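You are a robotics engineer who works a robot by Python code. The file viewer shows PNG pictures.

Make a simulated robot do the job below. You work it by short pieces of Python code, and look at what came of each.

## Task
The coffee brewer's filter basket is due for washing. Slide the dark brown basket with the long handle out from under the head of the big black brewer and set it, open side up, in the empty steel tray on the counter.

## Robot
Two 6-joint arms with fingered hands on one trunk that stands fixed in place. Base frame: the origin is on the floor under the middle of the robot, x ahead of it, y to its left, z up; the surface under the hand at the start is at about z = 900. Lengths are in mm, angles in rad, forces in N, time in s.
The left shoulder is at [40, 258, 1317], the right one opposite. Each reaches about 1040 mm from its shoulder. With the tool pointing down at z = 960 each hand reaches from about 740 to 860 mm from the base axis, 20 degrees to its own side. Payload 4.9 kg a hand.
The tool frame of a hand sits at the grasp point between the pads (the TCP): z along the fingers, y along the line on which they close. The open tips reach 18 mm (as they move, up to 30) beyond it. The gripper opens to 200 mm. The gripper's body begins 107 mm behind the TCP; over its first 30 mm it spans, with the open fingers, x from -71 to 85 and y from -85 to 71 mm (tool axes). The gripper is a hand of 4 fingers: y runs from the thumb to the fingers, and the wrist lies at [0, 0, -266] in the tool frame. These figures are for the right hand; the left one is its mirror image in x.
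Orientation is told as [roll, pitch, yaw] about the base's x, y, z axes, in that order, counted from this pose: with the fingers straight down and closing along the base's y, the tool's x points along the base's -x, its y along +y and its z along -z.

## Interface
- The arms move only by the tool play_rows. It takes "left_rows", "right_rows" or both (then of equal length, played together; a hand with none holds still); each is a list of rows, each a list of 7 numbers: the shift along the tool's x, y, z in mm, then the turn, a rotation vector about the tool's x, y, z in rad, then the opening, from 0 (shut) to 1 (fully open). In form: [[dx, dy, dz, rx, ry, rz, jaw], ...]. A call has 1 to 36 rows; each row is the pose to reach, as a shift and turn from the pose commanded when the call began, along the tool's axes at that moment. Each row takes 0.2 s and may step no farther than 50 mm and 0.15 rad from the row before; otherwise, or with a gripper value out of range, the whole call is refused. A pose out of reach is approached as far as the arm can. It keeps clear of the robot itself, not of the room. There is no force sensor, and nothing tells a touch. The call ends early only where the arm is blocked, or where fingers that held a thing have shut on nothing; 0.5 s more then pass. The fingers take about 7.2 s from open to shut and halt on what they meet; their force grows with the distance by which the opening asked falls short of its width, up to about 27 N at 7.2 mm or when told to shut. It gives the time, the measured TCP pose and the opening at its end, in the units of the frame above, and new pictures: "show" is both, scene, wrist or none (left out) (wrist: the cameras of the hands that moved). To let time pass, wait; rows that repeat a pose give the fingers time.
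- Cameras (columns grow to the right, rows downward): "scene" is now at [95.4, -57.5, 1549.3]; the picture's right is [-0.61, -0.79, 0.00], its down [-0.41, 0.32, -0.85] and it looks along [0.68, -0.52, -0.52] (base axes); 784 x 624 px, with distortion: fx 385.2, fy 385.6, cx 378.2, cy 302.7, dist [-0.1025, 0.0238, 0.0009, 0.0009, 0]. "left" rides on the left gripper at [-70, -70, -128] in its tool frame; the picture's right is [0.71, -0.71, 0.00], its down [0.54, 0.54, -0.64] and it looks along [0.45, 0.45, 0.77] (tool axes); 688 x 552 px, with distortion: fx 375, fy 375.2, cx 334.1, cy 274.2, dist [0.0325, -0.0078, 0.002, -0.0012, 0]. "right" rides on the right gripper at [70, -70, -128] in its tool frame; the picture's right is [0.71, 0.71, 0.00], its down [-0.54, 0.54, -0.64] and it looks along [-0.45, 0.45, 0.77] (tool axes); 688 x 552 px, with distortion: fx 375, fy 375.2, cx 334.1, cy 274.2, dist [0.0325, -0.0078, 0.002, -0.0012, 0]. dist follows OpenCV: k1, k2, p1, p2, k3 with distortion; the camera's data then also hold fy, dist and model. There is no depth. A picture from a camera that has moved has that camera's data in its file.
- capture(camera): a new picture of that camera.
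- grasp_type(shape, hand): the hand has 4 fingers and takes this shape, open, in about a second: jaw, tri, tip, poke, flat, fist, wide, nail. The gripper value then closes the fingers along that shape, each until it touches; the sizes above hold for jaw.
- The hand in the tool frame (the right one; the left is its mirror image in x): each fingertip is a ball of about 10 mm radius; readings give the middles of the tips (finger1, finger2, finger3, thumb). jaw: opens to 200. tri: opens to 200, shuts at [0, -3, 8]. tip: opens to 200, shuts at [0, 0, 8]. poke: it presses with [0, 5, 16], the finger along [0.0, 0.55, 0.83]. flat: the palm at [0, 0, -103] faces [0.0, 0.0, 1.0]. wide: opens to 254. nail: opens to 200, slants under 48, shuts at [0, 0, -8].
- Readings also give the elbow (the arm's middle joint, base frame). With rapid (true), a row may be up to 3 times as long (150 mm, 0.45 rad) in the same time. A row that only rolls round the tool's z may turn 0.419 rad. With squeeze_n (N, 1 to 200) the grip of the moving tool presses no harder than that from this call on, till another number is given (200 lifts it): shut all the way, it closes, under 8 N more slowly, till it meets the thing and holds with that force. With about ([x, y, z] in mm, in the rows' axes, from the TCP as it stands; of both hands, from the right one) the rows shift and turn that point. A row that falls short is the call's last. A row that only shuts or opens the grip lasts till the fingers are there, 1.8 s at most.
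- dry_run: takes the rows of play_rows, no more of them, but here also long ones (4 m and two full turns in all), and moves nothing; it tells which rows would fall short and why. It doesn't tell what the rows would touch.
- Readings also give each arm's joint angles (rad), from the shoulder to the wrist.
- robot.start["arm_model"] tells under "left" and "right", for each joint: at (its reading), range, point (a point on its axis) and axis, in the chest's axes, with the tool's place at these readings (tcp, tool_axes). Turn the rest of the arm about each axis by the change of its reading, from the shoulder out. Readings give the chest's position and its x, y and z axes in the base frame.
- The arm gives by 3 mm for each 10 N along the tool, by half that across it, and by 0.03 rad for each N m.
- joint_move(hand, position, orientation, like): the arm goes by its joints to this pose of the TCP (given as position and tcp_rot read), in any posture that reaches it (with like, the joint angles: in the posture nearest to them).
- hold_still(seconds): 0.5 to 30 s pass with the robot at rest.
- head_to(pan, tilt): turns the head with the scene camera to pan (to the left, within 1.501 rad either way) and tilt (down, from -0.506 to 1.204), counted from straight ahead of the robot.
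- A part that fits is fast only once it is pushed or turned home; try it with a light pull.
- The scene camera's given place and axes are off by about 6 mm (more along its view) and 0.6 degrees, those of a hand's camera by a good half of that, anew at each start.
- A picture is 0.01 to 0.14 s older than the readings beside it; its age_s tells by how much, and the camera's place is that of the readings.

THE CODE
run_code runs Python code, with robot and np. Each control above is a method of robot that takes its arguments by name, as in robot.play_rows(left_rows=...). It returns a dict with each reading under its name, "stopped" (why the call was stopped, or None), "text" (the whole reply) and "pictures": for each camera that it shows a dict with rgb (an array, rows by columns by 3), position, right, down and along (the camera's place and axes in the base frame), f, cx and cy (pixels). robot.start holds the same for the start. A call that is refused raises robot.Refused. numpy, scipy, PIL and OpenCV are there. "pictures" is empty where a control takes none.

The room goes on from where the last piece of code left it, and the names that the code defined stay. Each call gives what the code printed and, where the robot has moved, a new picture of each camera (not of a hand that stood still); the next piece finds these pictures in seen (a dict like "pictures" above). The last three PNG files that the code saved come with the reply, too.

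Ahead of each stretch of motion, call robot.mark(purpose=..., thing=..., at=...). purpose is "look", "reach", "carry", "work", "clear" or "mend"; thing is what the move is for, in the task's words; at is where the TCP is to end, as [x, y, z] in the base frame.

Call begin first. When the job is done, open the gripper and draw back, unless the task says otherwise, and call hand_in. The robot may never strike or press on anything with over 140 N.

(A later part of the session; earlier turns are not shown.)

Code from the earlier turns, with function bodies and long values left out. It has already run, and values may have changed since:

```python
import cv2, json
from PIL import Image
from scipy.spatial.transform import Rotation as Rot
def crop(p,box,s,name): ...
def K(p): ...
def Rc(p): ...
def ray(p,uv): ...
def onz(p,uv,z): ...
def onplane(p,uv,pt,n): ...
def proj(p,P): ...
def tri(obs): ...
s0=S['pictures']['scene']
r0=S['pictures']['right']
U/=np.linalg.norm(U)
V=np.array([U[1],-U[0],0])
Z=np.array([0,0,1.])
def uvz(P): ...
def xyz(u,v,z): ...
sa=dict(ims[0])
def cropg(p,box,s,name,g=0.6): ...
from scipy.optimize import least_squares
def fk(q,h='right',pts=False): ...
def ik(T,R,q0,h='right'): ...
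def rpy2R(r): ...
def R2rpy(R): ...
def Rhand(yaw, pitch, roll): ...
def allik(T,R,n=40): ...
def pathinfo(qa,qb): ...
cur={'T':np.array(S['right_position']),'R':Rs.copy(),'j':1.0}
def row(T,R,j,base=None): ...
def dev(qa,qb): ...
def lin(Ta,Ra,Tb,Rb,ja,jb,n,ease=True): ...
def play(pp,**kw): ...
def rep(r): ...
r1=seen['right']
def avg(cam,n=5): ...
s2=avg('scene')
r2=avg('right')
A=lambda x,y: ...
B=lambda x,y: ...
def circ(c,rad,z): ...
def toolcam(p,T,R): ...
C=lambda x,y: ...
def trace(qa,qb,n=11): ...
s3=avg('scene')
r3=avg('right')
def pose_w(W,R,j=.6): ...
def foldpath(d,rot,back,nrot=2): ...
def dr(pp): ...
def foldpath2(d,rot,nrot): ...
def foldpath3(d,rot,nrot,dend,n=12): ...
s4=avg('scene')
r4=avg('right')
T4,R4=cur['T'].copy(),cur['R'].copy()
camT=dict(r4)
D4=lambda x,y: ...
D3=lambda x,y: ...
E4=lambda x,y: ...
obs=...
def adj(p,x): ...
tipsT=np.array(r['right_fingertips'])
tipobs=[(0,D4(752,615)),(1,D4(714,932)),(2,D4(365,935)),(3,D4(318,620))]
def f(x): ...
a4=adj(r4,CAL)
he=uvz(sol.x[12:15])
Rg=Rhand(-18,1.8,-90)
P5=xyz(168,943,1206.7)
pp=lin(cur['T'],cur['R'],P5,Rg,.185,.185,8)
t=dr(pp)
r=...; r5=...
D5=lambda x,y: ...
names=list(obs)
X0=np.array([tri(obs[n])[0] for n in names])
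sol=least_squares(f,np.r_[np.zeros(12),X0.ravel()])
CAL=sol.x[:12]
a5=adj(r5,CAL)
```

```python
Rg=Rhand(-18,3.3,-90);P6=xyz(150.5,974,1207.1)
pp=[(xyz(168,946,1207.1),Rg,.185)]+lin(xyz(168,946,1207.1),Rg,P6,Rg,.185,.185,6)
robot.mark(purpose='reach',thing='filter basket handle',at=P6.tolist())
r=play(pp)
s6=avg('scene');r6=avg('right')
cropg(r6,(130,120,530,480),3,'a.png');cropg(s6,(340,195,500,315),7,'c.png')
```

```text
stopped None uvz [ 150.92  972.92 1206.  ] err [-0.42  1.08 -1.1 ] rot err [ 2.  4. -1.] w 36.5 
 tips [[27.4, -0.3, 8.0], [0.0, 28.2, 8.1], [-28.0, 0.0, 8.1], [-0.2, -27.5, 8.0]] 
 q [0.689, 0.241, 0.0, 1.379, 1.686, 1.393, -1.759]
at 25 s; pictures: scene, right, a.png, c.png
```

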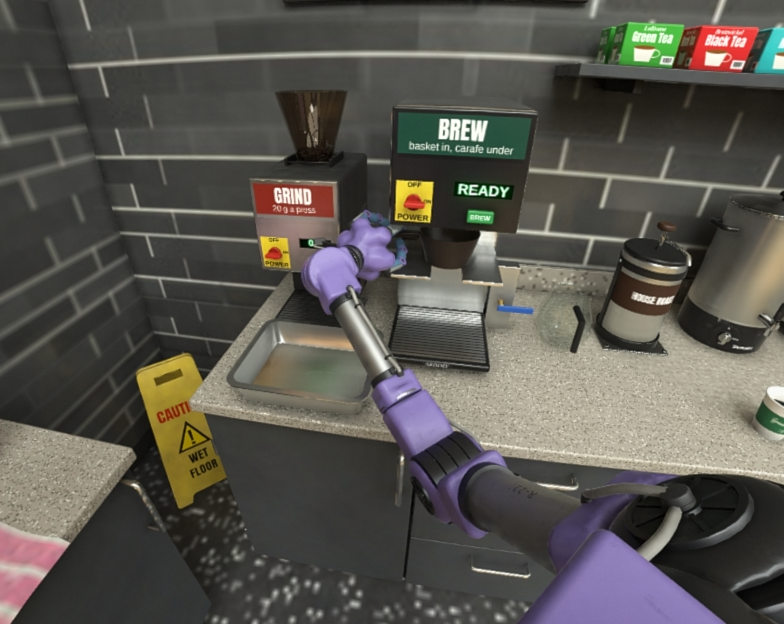

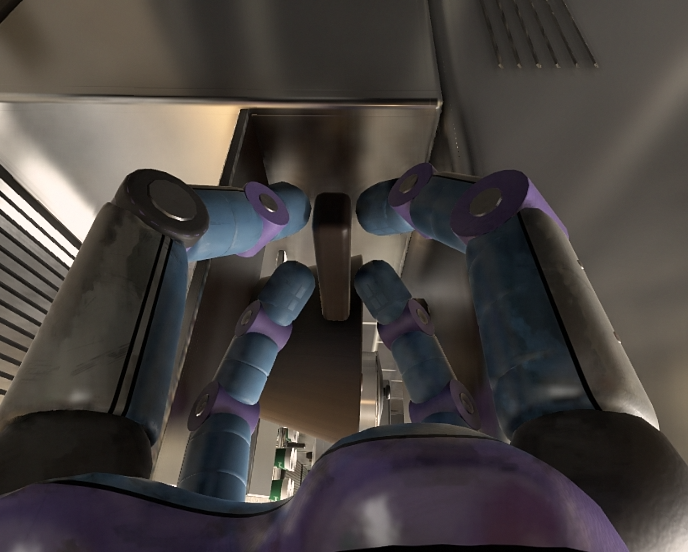

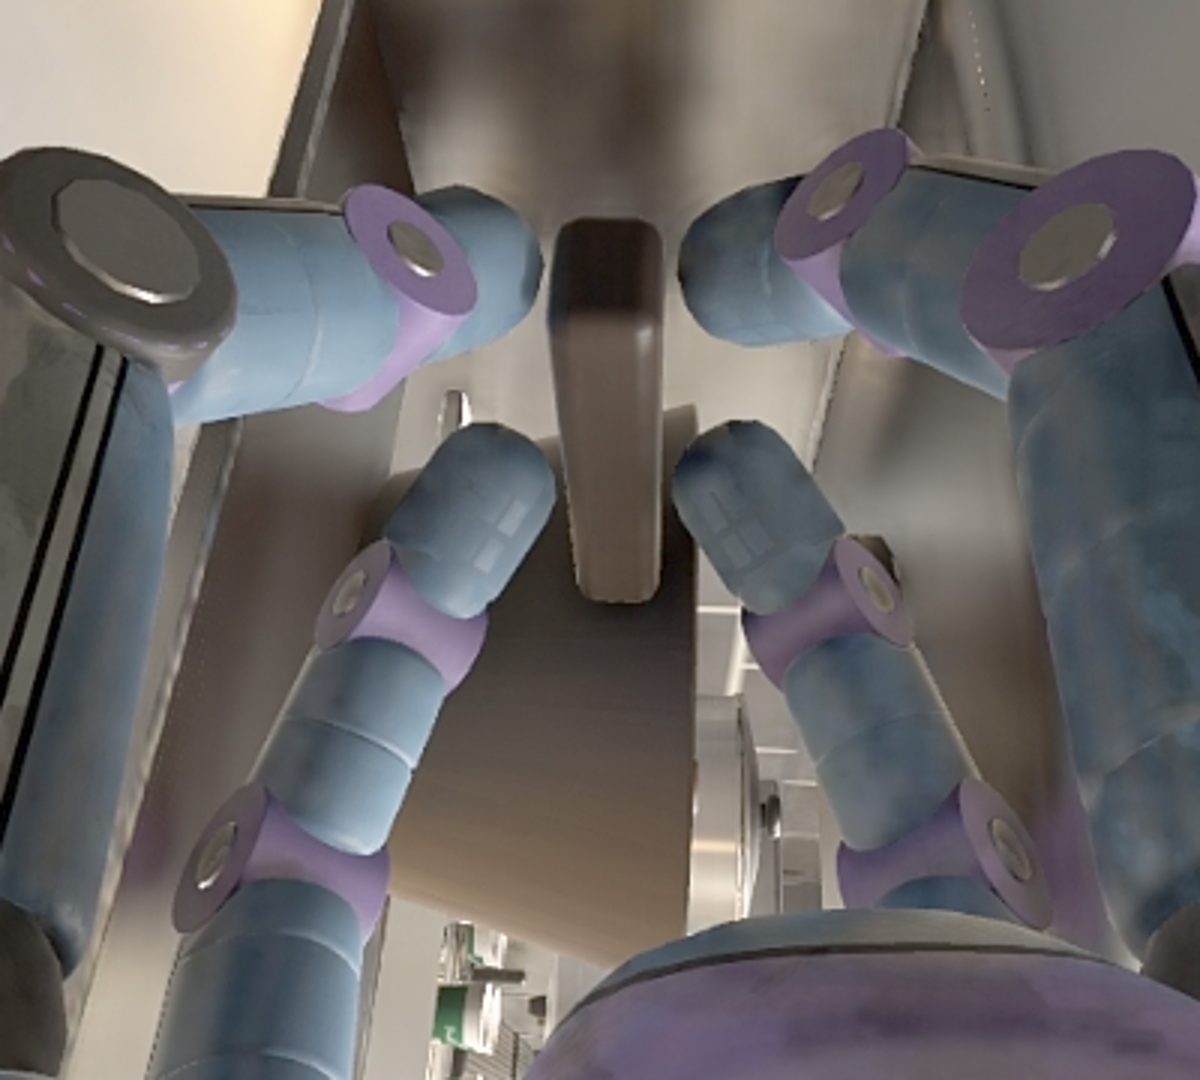

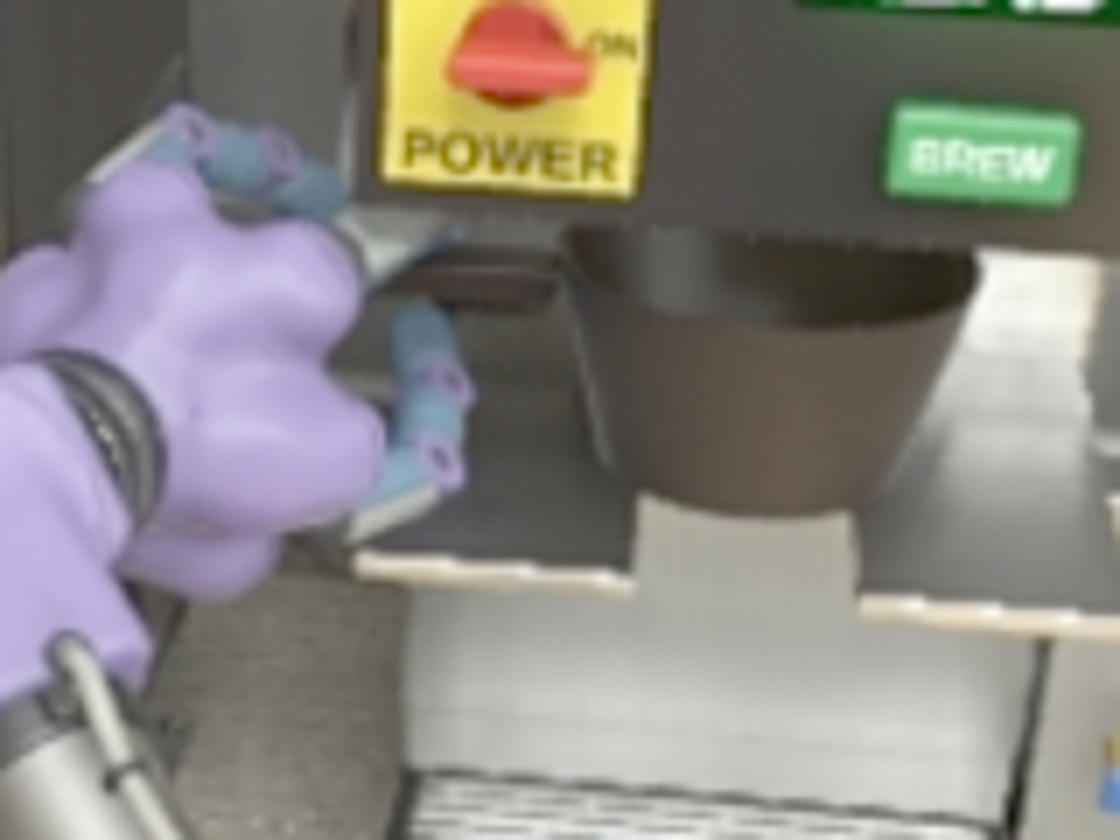

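```python
for cal in (CAL,np.zeros(12)):
    a6=adj(r6,cal)
    Tm_=np.array(r['right_position']);Rm_=rpy2R(r['right_tcp_rot'])
    print('tips',[uvz(Tm_+Rm_@np.array(t)).round(1) for t in r['right_fingertips']])
    for v in (969,972,975):
        e=uvz(onplane(a6,D5(606,316),xyz(0,v,0),V));ro=uvz(onplane(a6,D5(617,602),xyz(0,v,0),V))
        print(v,e,ro,e[0]-ro[0],'back',uvz(onplane(a6,D5(608,217),xyz(*e),U)))
```

```text
tips [array([ 166.8,  987.5, 1224.7]), array([ 129.1,  975.6, 1225.5]), array([ 129.9,  973.5, 1185.8]), array([ 167.2,  985.4, 1186. ])]
969 [ 175.99  969.   1206.39] [  97.88  969.   1206.16] 78.10911814377539 back [ 175.99  985.16 1205.69]
972 [ 172.4   972.   1206.11] [  91.58  972.   1205.87] 80.82557781454595 back [ 172.4   988.72 1205.38]
975 [ 168.82  975.   1205.83] [  85.28  975.   1205.59] 83.54203748531638 back [ 168.82  992.28 1205.08]
tips [array([ 166.8,  987.5, 1224.7]), array([ 129.1,  975.6, 1225.5]), array([ 129.9,  973.5, 1185.8]), array([ 167.2,  985.4, 1186. ])]
969 [ 177.87  969.   1206.41] [  97.64  969.   1206.6 ] 80.2357698952064 back [ 177.87  985.35 1205.73]
972 [ 174.25  972.   1206.15] [  91.26  972.   1206.36] 82.9943279857561 back [ 174.25  988.92 1205.45]
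975 [ 170.63  975.   1205.9 ] [  84.88  975.   1206.11] 85.75288607630569 back [ 170.63  992.48 1205.17]
at 25 s; pictures: none, as the robot has not moved
```

```python
P7=xyz(150.2,977.4,1206.9)
robot.mark(purpose='reach',thing='filter basket handle',at=P7.tolist())
r=play([(P7,Rg,.185),(P7,Rg,.165),(P7,Rg,0.)])
s7=avg('scene');r7=avg('right')
cropg(r7,(130,120,530,480),3,'a.png');cropg(s7,(340,195,500,315),7,'c.png')
```

```text
stopped None uvz [ 150.08  976.63 1207.4 ] err [-0.61  0.48  0.5 ] rot err [ 2.  6. -2.] w 33.0 
 tips [[18.3, 4.4, 3.9], [3.7, 17.1, 3.6], [-17.8, -2.7, 3.2], [-0.2, -20.3, 5.3]] 
 q [0.695, 0.246, 0.0, 1.37, 1.691, 1.388, -1.756]
at 26 s; pictures: scene, right, a.png, c.png
```

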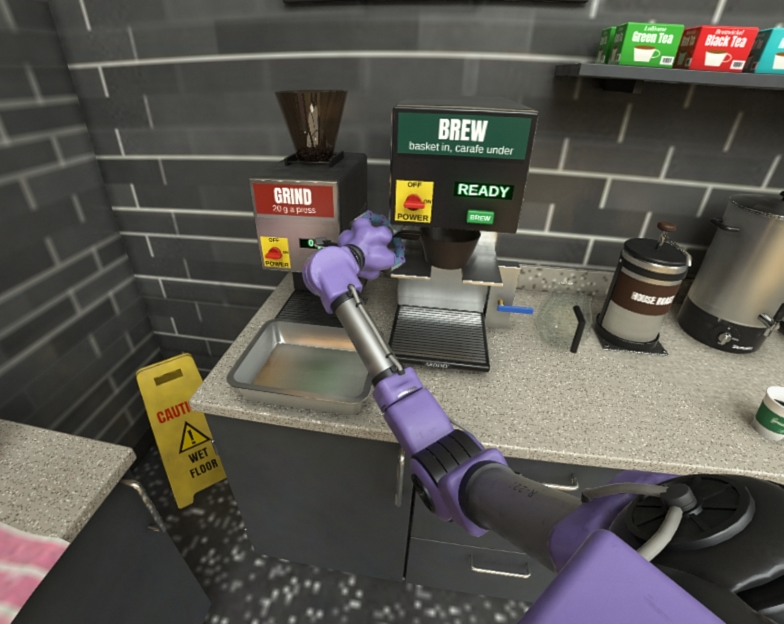

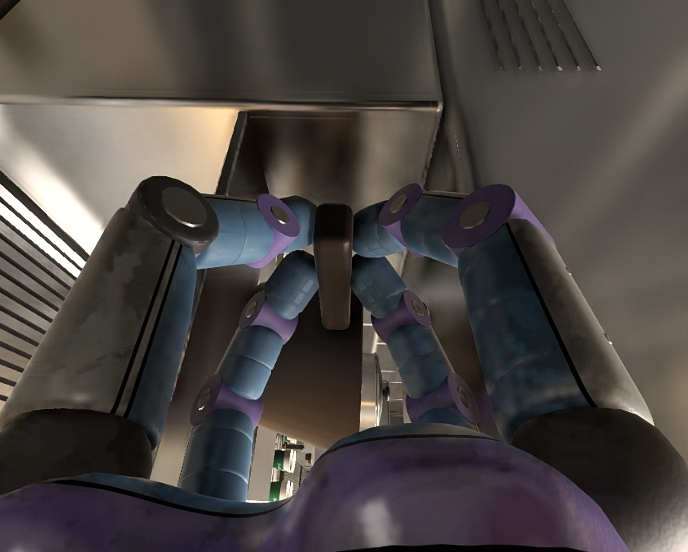

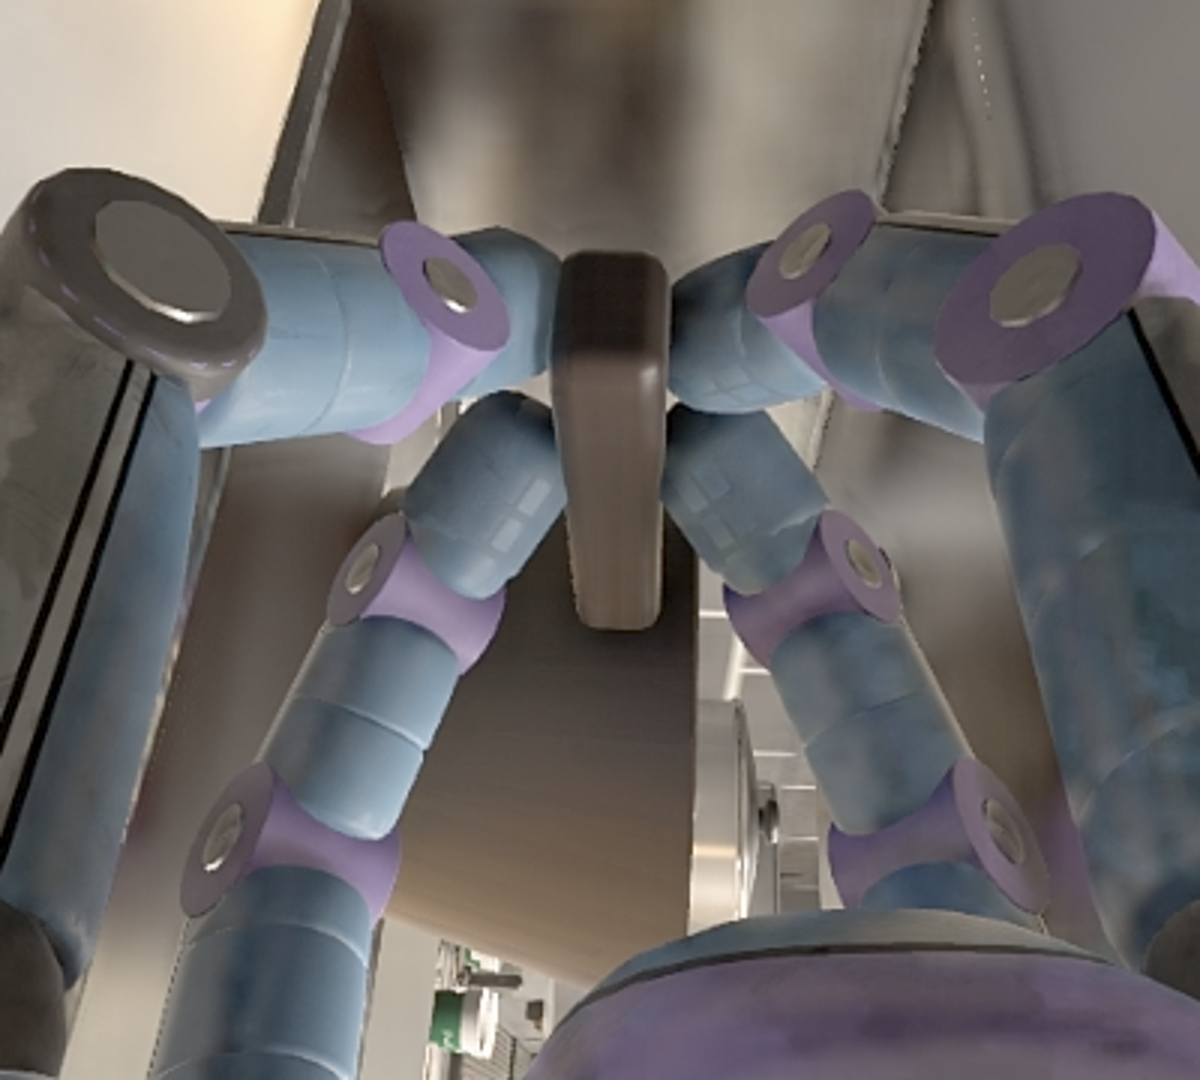

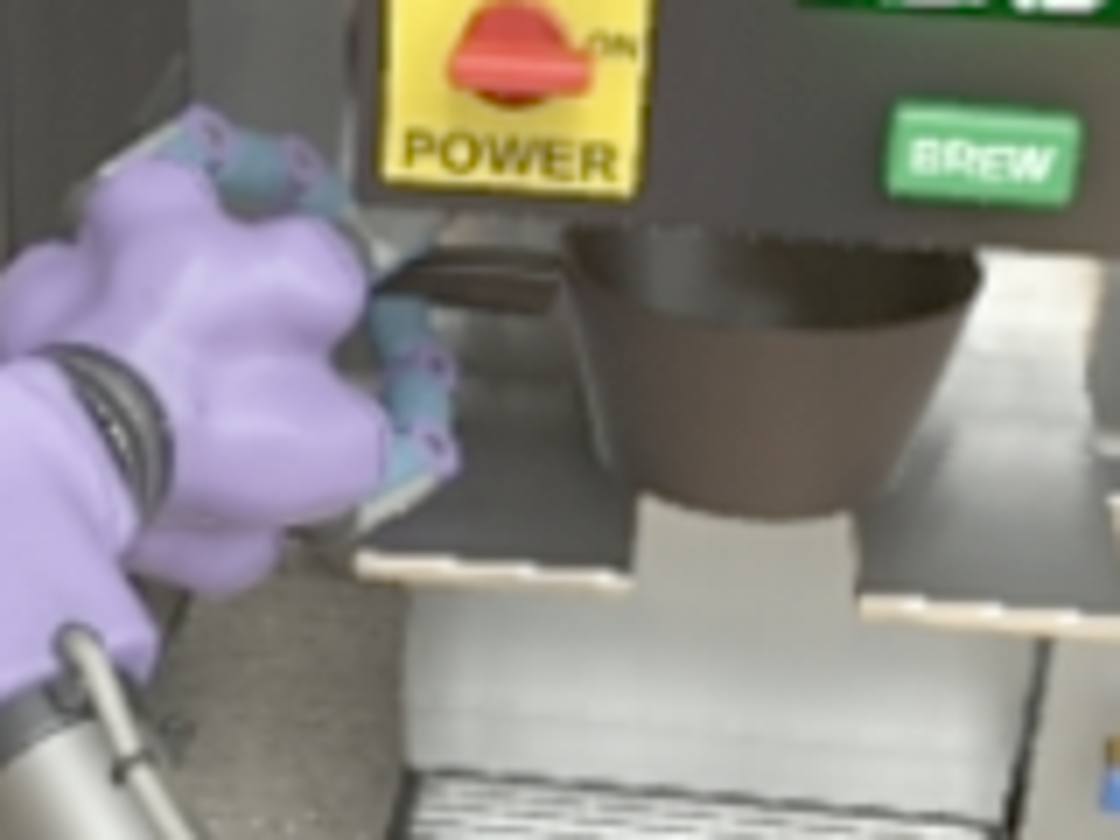

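```python
P8=P7+xyz(0,-80,8)
robot.mark(purpose='work',thing='filter basket',at=P8.tolist())
pp=[(P7+xyz(0,-d,h),Rg,0.) for d,h in [(3,.3),(9,.5),(18,.5),(28,.5),(38,.5),(48,.5),(58,1),(67,2),(74,4),(78,6.5),(80,8)]]
r=play(pp)
s8=avg('scene');r8=avg('right')
cropg(r8,(130,120,530,480),3,'a.png');cropg(s8,(340,195,500,315),7,'c.png')
```

```text
stopped None uvz [ 149.92  897.17 1214.5 ] err [-0.37 -0.02 -0.4 ] rot err [-0. -2.  6.] w 33.0 
 tips [[18.0, 3.2, 3.8], [3.2, 17.1, 4.2], [-17.8, -2.7, 3.2], [-0.2, -20.3, 5.3]] 
 q [0.569, 0.154, 0.0, 1.625, 1.595, 1.51, -1.902]
at 29 s; pictures: scene, right, a.png, c.png
```

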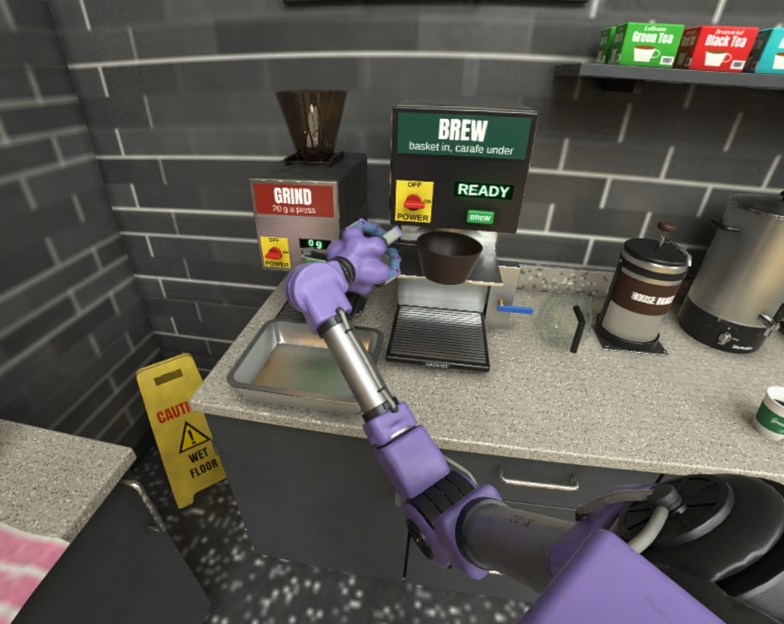

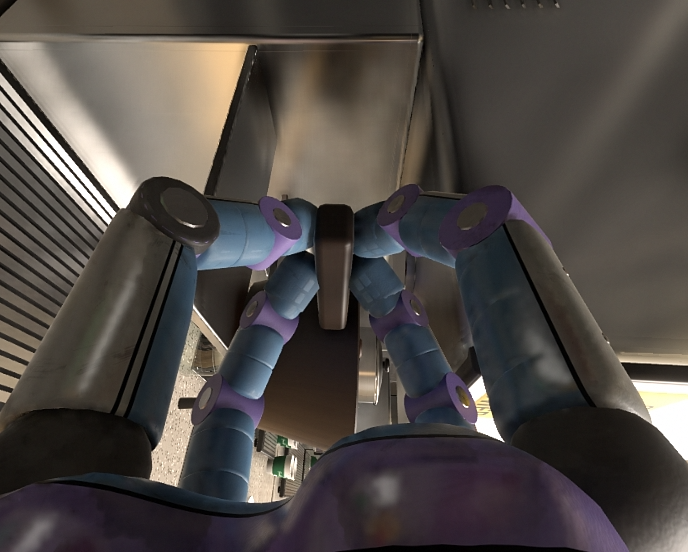

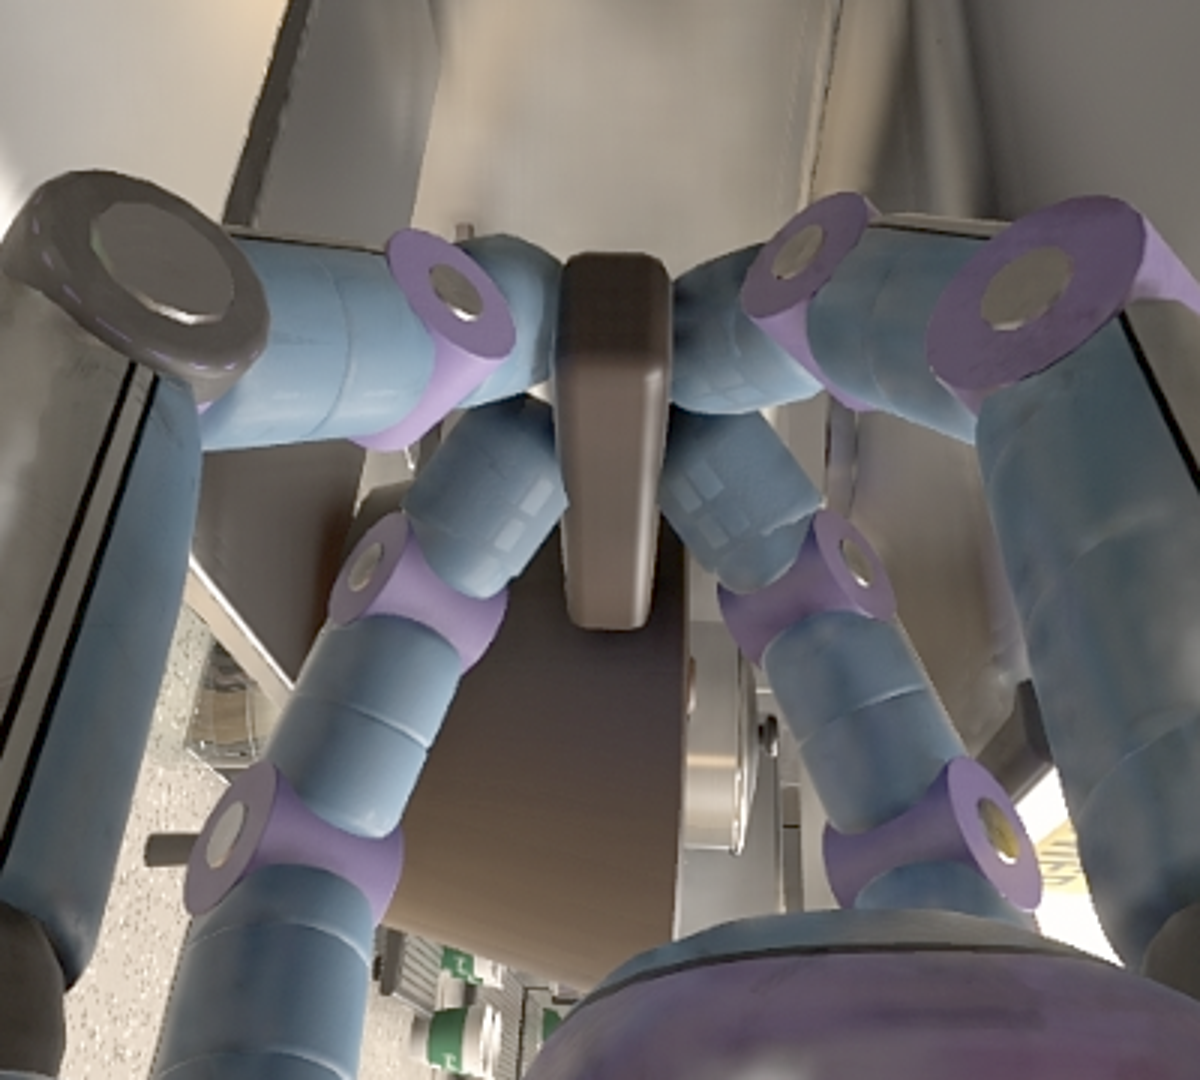

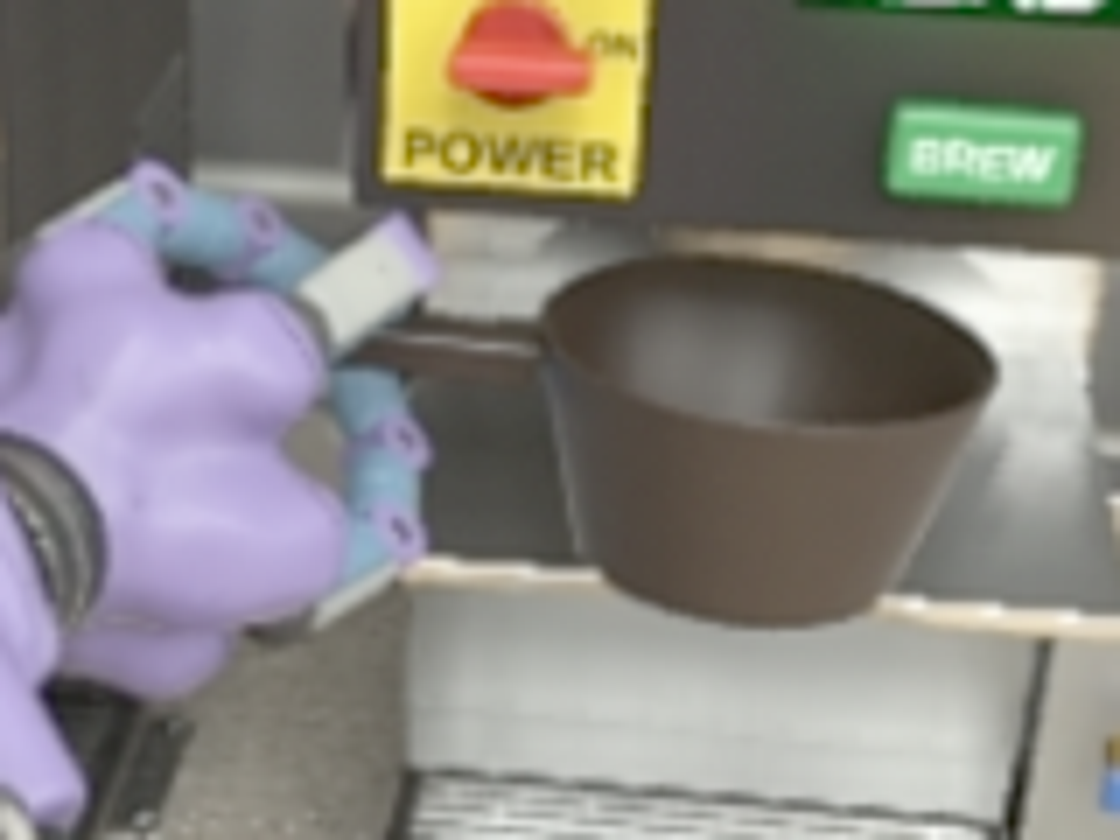

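```python
F0=lambda x,y:(180+x/5-.5,270+y/5-.5);G0=lambda x,y:(90+x/2-.5,30+y/2-.5)
data=[]
def add(p,fn,lev,side,pts): 
    for k in pts: data.append((p,fn(*k),lev,side))
add(s0,F0,0,'L',[(240,530),(420,270)]);add(s0,F0,0,'B',[(480,247),(960,291)]);add(s0,F0,0,'R',[(1017,340),(948,615)]);add(s0,F0,0,'F',[(270,583),(860,661)])
add(s0,F0,1,'L',[(272,520),(440,280)]);add(s0,F0,1,'B',[(490,260),(950,304)]);add(s0,F0,1,'R',[(990,335),(922,610)]);add(s0,F0,1,'F',[(310,560),(850,639)])
add(s0,F0,2,'B',[(520,370),(930,412)]);add(s0,F0,2,'L',[(480,385),(365,560)])
add(r0,G0,0,'R',[(385,545),(715,433)]);add(r0,G0,0,'F',[(779,470),(843,705)]);add(r0,G0,0,'B',[(356,598),(515,775)])
add(r0,G0,1,'R',[(400,558),(710,458)]);add(r0,G0,1,'F',[(757,487),(800,660)]);add(r0,G0,1,'B',[(380,598),(525,765)])
add(r0,G0,2,'L',[(565,711),(718,675)]);add(r0,G0,2,'B',[(425,555),(530,705)]);add(r0,G0,2,'F',[(722,462),(770,620)])
for cal in (CAL,np.zeros(12)):
    def ft(x):
        cu,cv,a,hu,hv,w,zr,ins,zf=x;out=[]
        for p,uv,lev,side in data:
            X=uvz(onz(adj(p,cal),uv,zf if lev==2 else zr));d=X[:2]-[cu,cv]
            lu=d[0]*np.cos(a)+d[1]*np.sin(a);lv=-d[0]*np.sin(a)+d[1]*np.cos(a);o=[0,w,ins][lev]
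            out.append({'L':lu-hu+o,'R':-lu-hu+o,'B':lv-hv+o,'F':-lv-hv+o}[side])
        return out
    st=least_squares(ft,[315,780,0,160,135,14,968,35,912]);print(st.x,np.abs(st.fun).max())
    for z in (895,900,905,910): print(z,[round(uvz(onz(adj(p,cal),uv,z))[1]) for p,uv in [(s0,(191,402)),(s0,(400,434)),(s0,(680,465)),(r0,(410,5)),(r0,(470,230))]])
```

```text
[313.91 786.95  -0.02 162.05 130.57  13.53 962.24  23.31 895.07] 10.240724775027317
895 [646, 648, 652, 654, 649]
900 [642, 644, 648, 654, 650]
905 [638, 640, 644, 655, 650]
910 [634, 635, 640, 656, 651]
[314.01 784.1   -0.02 162.72 131.03  13.6  965.49  23.73 899.14] 10.248797688998664
895 [646, 647, 649, 652, 646]
900 [642, 642, 645, 653, 647]
905 [638, 638, 641, 653, 647]
910 [634, 634, 637, 654, 648]
at 29 s; pictures: none, as the robot has not moved
```

```python
cal=CAL*0.5
st=least_squares(ft,[315,780,0,160,135,14,968,35,912],loss='soft_l1',f_scale=1.5);print(st.x)
print([(d[2],d[3],round(e,1)) for d,e in zip(data,st.fun)])
TR=st.x
def rrect(o,z,rad,x=None):
    cu,cv,a,hu,hv=(TR if x is None else x)[:5];P=[]
    for k,(su,sv) in enumerate([(1,1),(-1,1),(-1,-1),(1,-1)]):
        for t in np.linspace(0,np.pi/2,8)+k*np.pi/2:
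            P.append((su*(hu-o-rad)+rad*np.cos(t),sv*(hv-o-rad)+rad*np.sin(t)))
    P=np.array(P+[P[0]]);Q=np.concatenate([np.linspace(P[i],P[i+1],max(2,int(np.linalg.norm(P[i+1]-P[i])/8))) for i in range(len(P)-1)])
    return np.array([xyz(cu+p[0]*np.cos(a)-p[1]*np.sin(a),cv+p[0]*np.sin(a)+p[1]*np.cos(a),z) for p in Q])
def overlay(p,box,s,name,curves,g=.8):
    a=(255*(p['rgb']/255.)**g).astype(np.uint8)
    im=Image.fromarray(a).crop(box);im=np.array(im.resize((im.width*s,im.height*s),Image.BICUBIC))
    for c in curves:
        for uv in proj(adj(p,cal),c):
            if np.abs(uv).max()<5000: cv2.circle(im,(int((uv[0]+.5-box[0])*s),int((uv[1]+.5-box[1])*s)),1,(255,0,0),-1)
    Image.fromarray(im).save(name)
cs=[rrect(0,TR[6],35),rrect(TR[5],TR[6],22),rrect(TR[7],TR[8],10)]
overlay(sa,(210,300,400,425),6,'a.png',cs);overlay(r0,(250,220,530,440),4,'b.png',cs);overlay(r1,(0,0,400,120),3,'c.png',cs)
```

```text
[315.26 786.75  -0.01 163.22 132.09  13.29 962.9   24.41 894.91]
[(0, 'L', np.float64(-0.8)), (0, 'L', np.float64(2.1)), (0, 'B', np.float64(-0.6)), (0, 'B', np.float64(2.0)), (0, 'R', np.float64(-1.9)), (0, 'R', np.float64(-1.3)), (0, 'F', np.float64(0.7)), (0, 'F', np.float64(-0.0)), (1, 'L', np.float64(1.1)), (1, 'L', np.float64(0.8)), (1, 'B', np.float64(1.6)), (1, 'B', np.float64(2.9)), (1, 'R', np.float64(-2.8)), (1, 'R', np.float64(0.6)), (1, 'F', np.float64(-2.8)), (1, 'F', np.float64(1.7)), (2, 'B', np.float64(5.6)), (2, 'B', np.float64(7.7)), (2, 'L', np.float64(-1.2)), (2, 'L', np.float64(2.2)), (0, 'R', np.float64(1.0)), (0, 'R', np.float64(1.9)), (0, 'F', np.float64(0.1)), (0, 'F', np.float64(1.6)), (0, 'B', np.float64(-3.0)), (0, 'B', np.float64(-12.6)), (1, 'R', np.float64(1.1)), (1, 'R', np.float64(0.0)), (1, 'F', np.float64(0.2)), (1, 'F', np.float64(-4.2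)), (1, 'B', np.float64(-3.4)), (1, 'B', np.float64(-12.3)), (2, 'L', np.float64(-4.5)), (2, 'L', np.float64(-1.6)), (2, 'B', np.float64(-0.3)), (2, 'B', np.float64(0.0)), (2, 'F', np.float64(0.5)), (2, 'F', np.float64(-1.2))]
at 29 s; pictures: a.png, b.png, c.png
```

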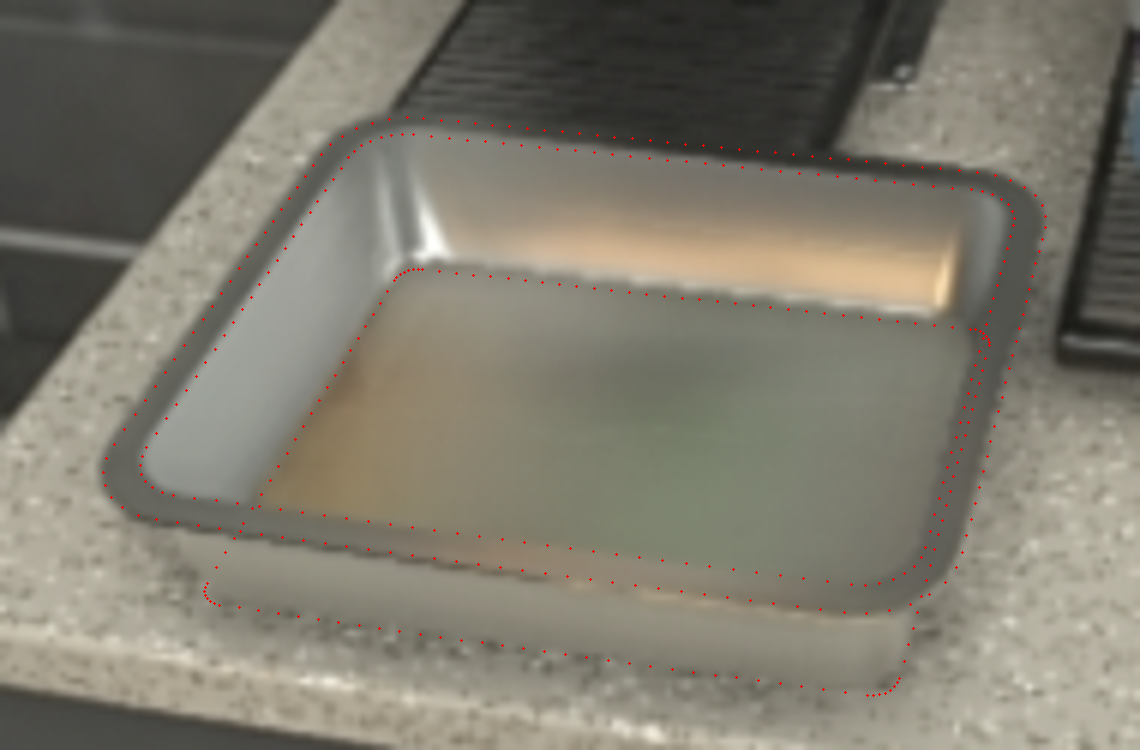

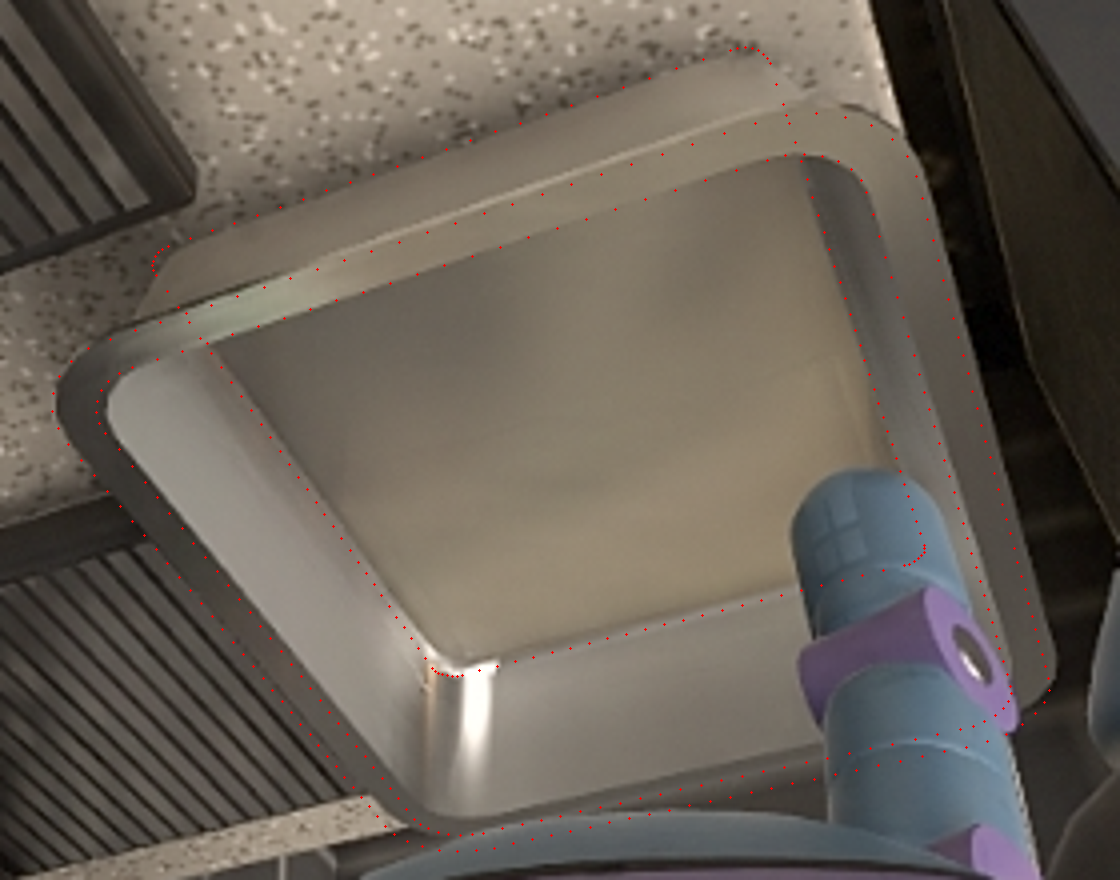

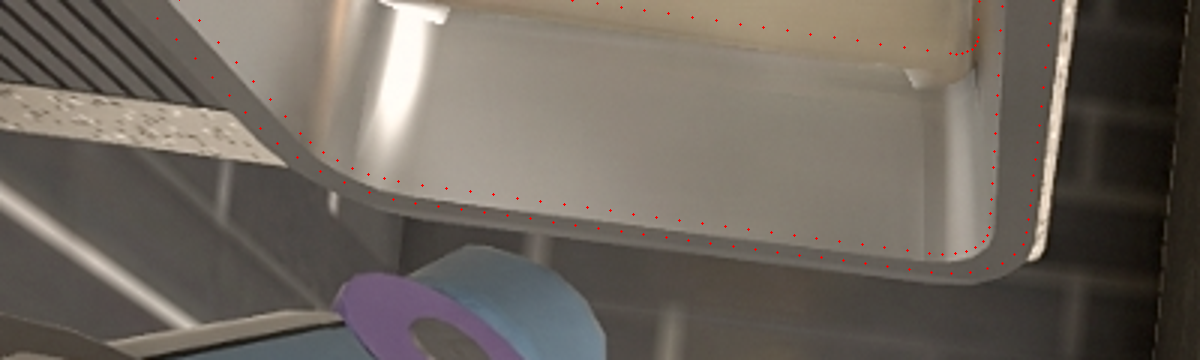

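```python
TR=np.array([316,786,-0.01,163,131,13.5,965,26,901.])
def handballs(rt=20,rk=60):
    Bs=[]
    for a in np.arange(4)*np.pi/2:
        c,s=np.cos(a),np.sin(a);J=np.array([(55,-121),(rk,-47),((rt*2+rk)/3+4,-13),(rt,7)])
        for i in range(3):
            for t in np.linspace(0,1,5): p=J[i]+(J[i+1]-J[i])*t;Bs.append((p[0]*c,p[0]*s,p[1],15 if i<2 else 11))
    for a in np.linspace(0,2*np.pi,24,endpoint=False):
        Bs+=[(48*np.cos(a),48*np.sin(a),-125,22),(46*np.cos(a),46*np.sin(a),-142,22),(28*np.cos(a),28*np.sin(a),-160,22)]
    Bs+=[(0,0,-190,40),(0,0,-235,55),(0,0,-266,75),(75,-75,-135,24),(55,-55,-160,15)]
    return np.array(Bs)
# basket frame (u,v,z axes, origin base centre) in tool frame
RB=np.array([U,V,Z]).T
cB=cur['R'].T@(xyz(12.5,902,1152.0)-cur['T']);AB=cur['R'].T@RB
tt=np.linspace(0,2*np.pi,36,endpoint=False)
baseP=np.c_[50.5*np.cos(tt),50.5*np.sin(tt),0*tt];rimP=np.c_[70*np.cos(tt),70*np.sin(tt),0*tt+75];hP=np.array([(159,10,55),(159,-10,55),(159,10,69),(159,-10,69.)])
def bw(P,T,R): return (R@(cB[:,None]+AB@P.T)).T+T
wall=np.concatenate([rrect(0,TR[6],35),rrect(6,TR[6],29)]+[rrect(TR[5]+(TR[7]-TR[5])*s,TR[6]+(TR[8]-TR[6])*s,22-10*s) for s in np.linspace(0,1,10)])
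from scipy.spatial import cKDTree
kd=cKDTree(wall)
def clear(T,R,HB):
    W=(R@HB[:,:3].T).T+T
    return min((kd.query(W)[0]-HB[:,3]).min(),(W[:,2]-HB[:,3]-TR[8]).min())
def placepose(cu,cv,spin,tilt,tilt2=0):
    Rw=Rot.from_rotvec(Z*np.radians(spin)).as_matrix()@Rot.from_rotvec(U*np.radians(tilt)+V*np.radians(tilt2)).as_matrix()
    R=Rw@Rg;T=xyz(cu,cv,0)-R@cB;T[2]+=TR[8]-bw(baseP,T,R)[:,2].min();return T,R
print(uvz(placepose(300,800,10,20)[1][:,2]))
HB=handballs(36,70)
for tilt in (14,17,20,23,26):
    best=[]
    for spin in range(-20,61,10):
        b=(-99,)
        for cu in range(240,400,10):
            for cv in range(790,840,5):
                T,R=placepose(cu,cv,spin,tilt);T0,R0_=placepose(cu,cv,spin,0)
                Pb=np.concatenate([bw(P,t_,r_) for P in (baseP,rimP,hP) for t_,r_ in ((T,R),(T0,R0_))])
                if (Pb@U).max()>455 or (Pb@V).max()>905: continue
                if kd.query(Pb)[0].min()<9: continue
                c=clear(T,R,HB)
                if c>b[0]: b=(round(c,1),cu,cv)
        best.append((spin,)+tuple(float(x) for x in b))
    print(tilt,best)
```

```text
[-0.15  0.91 -0.38]
14 [(-20, -10.0, 300.0, 805.0), (-10, -10.8, 240.0, 800.0), (0, -9.5, 250.0, 810.0), (10, -12.4, 290.0, 790.0), (20, -9.9, 270.0, 795.0), (30, -9.1, 280.0, 805.0), (40, -9.8, 270.0, 810.0), (50, -9.6, 250.0, 815.0), (60, -10.7, 350.0, 825.0)]
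17 [(-20, -9.3, 300.0, 805.0), (-10, -7.6, 240.0, 805.0), (0, -3.0, 240.0, 805.0), (10, -11.2, 240.0, 790.0), (20, -9.7, 270.0, 790.0), (30, -10.1, 240.0, 805.0), (40, -9.0, 260.0, 790.0), (50, -10.5, 280.0, 810.0), (60, -99.0)]
20 [(-20, -9.0, 300.0, 795.0), (-10, -3.1, 240.0, 795.0), (0, 3.4, 240.0, 800.0), (10, -4.4, 240.0, 790.0), (20, -4.7, 240.0, 805.0), (30, -9.1, 270.0, 800.0), (40, -10.3, 260.0, 805.0), (50, -8.7, 280.0, 810.0), (60, -99.0)]
23 [(-20, -7.4, 250.0, 790.0), (-10, -1.3, 240.0, 800.0), (0, 5.0, 240.0, 795.0), (10, 3.4, 250.0, 800.0), (20, -5.1, 240.0, 800.0), (30, -9.3, 260.0, 800.0), (40, -9.0, 300.0, 795.0), (50, -10.0, 290.0, 810.0), (60, -99.0)]
26 [(-20, -3.5, 250.0, 800.0), (-10, 2.4, 240.0, 790.0), (0, 6.9, 240.0, 795.0), (10, 11.2, 240.0, 795.0), (20, 0.3, 260.0, 800.0), (30, -10.0, 250.0, 800.0), (40, -8.7, 240.0, 795.0), (50, -99.0), (60, -99.0)]
at 29 s; pictures: none, as the robot has not moved
```

```python
def endpose(cu,cv,spin,relyaw,pitch,rt=29):
    # basket flat; lower tips under the handle's centre line
    Rw=Rot.from_rotvec(Z*np.radians(spin)).as_matrix()
    R=Rw@Rhand(relyaw,pitch,-90);M=xyz(cu,cv,TR[8])+Rw@xyz(135,0,51-10)
    return M-R@np.array([-rt/2,-rt/2,8]),R
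HB1=handballs(20,60);HB2=handballs(34,69)
for pitch in (30,35,40):
    out=[]
    for spin in (-10,0,10,20):
        b=(-99,)
        for cu in range(245,300,5):
            for cv in range(780,826,5):
                c=clear(*endpose(cu,cv,spin,-8,pitch),HB2)
                if c>b[0]: b=(round(c,1),cu,cv)
        out.append((spin,)+tuple(float(x) for x in b))
    print(pitch,out)
print(uvz(placepose(255,810,0,0,15)[0]),uvz(placepose(255,810,0,0,-15)[0]))
for spin in (0,10):
  for t1 in (0,5,9):
    print(spin,t1,[round(clear(*placepose(255,810,spin,t1,t2),handballs(29,66)),1) for t2 in (12,14,16,18,20)])
```

```text
30 [(-10, 2.9, 245.0, 820.0), (0, 9.5, 245.0, 825.0), (10, -0.9, 260.0, 800.0), (20, -1.9, 280.0, 825.0)]
35 [(-10, 4.7, 245.0, 825.0), (0, 10.5, 245.0, 825.0), (10, 10.3, 250.0, 825.0), (20, 4.2, 270.0, 825.0)]
40 [(-10, 6.0, 245.0, 825.0), (0, 11.7, 245.0, 825.0), (10, 21.8, 245.0, 825.0), (20, 11.4, 270.0, 825.0)]
[ 371.73  805.4  1010.47] [404.29 805.4  939.19]
0 0 [np.float64(-13.3), np.float64(-6.0), np.float64(0.3), np.float64(6.1), np.float64(12.2)]
0 5 [np.float64(-0.4), np.float64(6.7), np.float64(12.7), np.float64(18.8), np.float64(24.9)]
0 9 [np.float64(11.2), np.float64(17.4), np.float64(23.5), np.float64(29.5), np.float64(35.6)]
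10 0 [np.float64(-17.4), np.float64(-10.6), np.float64(-3.4), np.float64(3.6), np.float64(10.3)]
10 5 [np.float64(-5.8), np.float64(1.1), np.float64(8.2), np.float64(14.9), np.float64(21.6)]
10 9 [np.float64(4.6), np.float64(11.4), np.float64(18.0), np.float64(24.7), np.float64(31.1)]
at 29 s; pictures: none, as the robot has not moved
```

```python
from scipy.interpolate import CubicSpline
CU,CV,SP,T1,T2=260,812,6,7.5,13.5
Ttd,Rtd=placepose(CU,CV,SP,T1,T2);Ctd=Ttd+Rtd@cB;print(uvz(Ttd),uvz(Ctd),clear(Ttd,Rtd,HB1),kd.query(np.concatenate([bw(P,Ttd,Rtd) for P in (baseP,rimP)]))[0].min())
way=np.array([uvz(cur['T']+cur['R']@cB),(13,855,1155),(20,805,1155),(65,775,1142),(170,780,1085),(245,803,1020),(CU,CV,Ctd[2]+32)])
tk=np.r_[0,np.cumsum(np.linalg.norm(np.diff(way,axis=0),axis=1))];sp=CubicSpline(tk,way,bc_type='natural')
rv=Rot.from_matrix(Rg.T@Rtd).as_rotvec();carry=[]
for s in np.linspace(0,1,27)[1:]:
    e=0.15*s+0.85*(3*s*s-2*s**3);k=np.clip((e-.3)/.7,0,1);k=3*k*k-2*k**3
    R=Rg@Rot.from_rotvec(rv*k).as_matrix();carry.append((xyz(*sp(e*tk[-1]))-R@cB,R,0.))
for T,R,j in carry[1::2]: print(uvz(T+R@cB).round(),round(clear(T,R,HB1)),round(kd.query(np.concatenate([bw(P,T,R) for P in (baseP,rimP)]))[0].min()))
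def lowering(T0,R0_,Rb0,C0,zf,n=12,pitch=40,relyaw=-10,rt=29,j=.2):
    # Rb0: basket axes in base frame, C0: base centre
    ed=(Rb0@baseP.T).T+C0;piv=ed[ed[:,2].argmin()]
    a=np.cross(Rb0[:,2],Z);ang=np.arcsin(np.linalg.norm(a));a/=np.linalg.norm(a)
    Rf=Rot.from_rotvec(a*ang).as_matrix()@Rb0;spin=np.arctan2(-Rf[:,0]@V,Rf[:,0]@U)
    Re=Rot.from_rotvec(Z*spin).as_matrix()@Rhand(relyaw,pitch,-90);rv=Rot.from_matrix(R0_.T@Re).as_rotvec();out=[]
    for s in np.linspace(0,1,n+1):
        e=0.4*s+0.6*(3*s*s-2*s**3)
        Q=Rot.from_rotvec(a*ang*e).as_matrix();M=piv+Q@(C0+Rb0@np.array([135,0,41.])-piv)+Z*(zf-piv[2])*e
        R=R0_@Rot.from_rotvec(rv*e).as_matrix();out.append((M-R@np.array([-rt/2,-rt/2,8]),R,j))
    return out
low=lowering(Ttd,Rtd,Rtd@AB,Ctd,TR[8])
for T,R,j in low[::2]: print(uvz(T).round(),round(clear(T,R,handballs(29,66))),ik(T,R,r['right_joint angles'])[0])
print(dr(carry[1::2]+[(Ttd,Rtd,0)]+low+[(low[-1][0]-low[-1][1][:,2]*80,low[-1][1],.3),(low[-1][0]+xyz(-20,-110,170),low[-1][1],.3)]))
```

```text
[ 379.13  805.19 1007.72] [260.   812.   914.45] 6.292095805325424 10.52536604657562
[  13.  891. 1153.] 189 209
[  13.  868. 1154.] 191 210
[  13.  834. 1156.] 192 211
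[  25.  798. 1154.] 189 204
[  64.  775. 1142.] 178 182
[ 108.  769. 1122.] 165 158
[ 150.  775. 1097.] 150 130
[ 192.  786. 1071.] 137 99
[ 227.  797. 1044.] 121 71
[ 248.  804. 1013.] 98 50
[256. 809. 982.] 72 41
[259. 811. 959.] 50 39
[260. 812. 946.] 38 36
[ 379.  803. 1007.] 5 [ 0.66 -0.23  0.    1.03  1.32  1.4  -1.26]
[ 381.  803. 1003.] 7 [ 0.67 -0.23  0.    1.05  1.39  1.4  -1.33]
[384. 803. 995.] 8 [ 0.67 -0.22  0.    1.08  1.49  1.41 -1.44]
[388. 803. 986.] 5 [ 0.69 -0.21  0.    1.09  1.6   1.45 -1.56]
[391. 803. 977.] 4 [ 0.71 -0.19  0.    1.09  1.71  1.49 -1.68]
[394. 804. 968.] 2 [ 0.73 -0.17  0.    1.07  1.8   1.53 -1.78]
[395. 804. 963.] 2 [ 0.75 -0.16  0.    1.06  1.85  1.55 -1.83]
row 5, 6, 7, 8, 9, 10, 11, 12,  ... (row 5: the arm would meet the robot's body; short by 6.0 mm and 0.0 rad; no clear posture reaches the last po
at 29 s; pictures: scene
```

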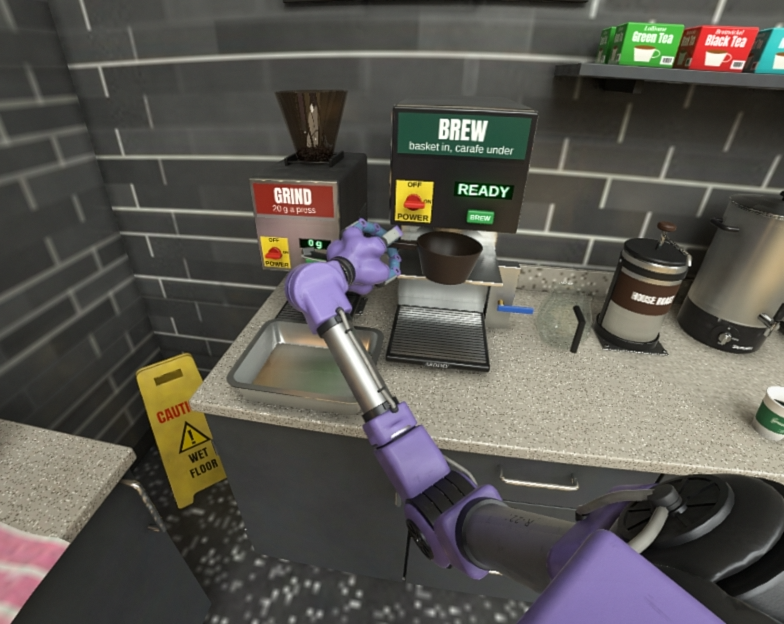

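```python
qc=np.array(r['right_joint angles'])
for T,R,j in carry[1::2][2:7]: print(ik(T,R,qc)[0])
def reach(T,R):
    t=robot.dry_run(right_rows=[row(T,R,0)])['text'].split('\n')[0]
    return 'OK' if t.startswith('every') else t[t.find('('):][8:75]
for spin in (6,20,30,40,50,60,80):
    T,R=placepose(255,820,spin,7.5,13.5);Te,Re=endpose(255,820,spin,-5,42)
    print(spin,ik(T,R,qc)[0],reach(T,R),'|',ik(Te,Re,qc)[0],reach(Te,Re))
```

```text
[ 0.47  0.03  0.    1.81  1.48  1.54 -2.01]
[ 0.43 -0.09  0.    1.86  1.39  1.51 -2.02]
[ 0.44 -0.22  0.    1.8   1.27  1.46 -1.94]
[ 0.48 -0.28  0.    1.69  1.2   1.45 -1.86]
[ 0.54 -0.3   0.    1.56  1.2   1.47 -1.78]
6 [ 0.67 -0.22  0.    1.03  1.34  1.39 -1.26] OK | [ 0.73 -0.12  0.    1.13  1.98  1.53 -1.94] OK
20 [ 0.44 -0.23  0.    1.39  1.59  1.11 -1.44] the arm would meet the robot's body; short by 31.0 mm and 0.035 rad | [ 0.56 -0.1   0.    1.4   2.17  1.48 -2.22] OK
30 [ 0.31 -0.21  0.    1.59  1.86  0.95 -1.62] the arm would meet the robot's body; short by 51.0 mm and 0.087 rad | [ 0.46 -0.07  0.    1.56  2.35  1.46 -2.41] OK
40 [ 0.2  -0.14  0.    1.74  2.19  0.85 -1.83] OK | [ 0.38 -0.01  0.    1.68  2.54  1.47 -2.58] OK
50 [ 0.11 -0.03  0.    1.86  2.55  0.8  -2.04] OK | [ 0.31  0.09  0.    1.78  2.77  1.48 -2.73] OK
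60 [ 0.04  0.12  0.    1.94  2.86  0.78 -2.18] OK | [ 0.27  0.15  0.    1.85  2.86  1.55 -2.87] joint 4 at its end (1 is at the shoulder); short by 35.0 mm and 0.1
80 [-0.04  0.12  0.    2.09  2.86  0.92 -2.35] joint 4 at its end (1 is at the shoulder); short by 92.0 mm and 0.4 | [ 0.18  0.17  0.    1.99  2.86  1.64 -3.  ] joint 4 at its end (1 is at the shoulder); short by 136.0 mm and 0.
at 29 s; pictures: scene
```

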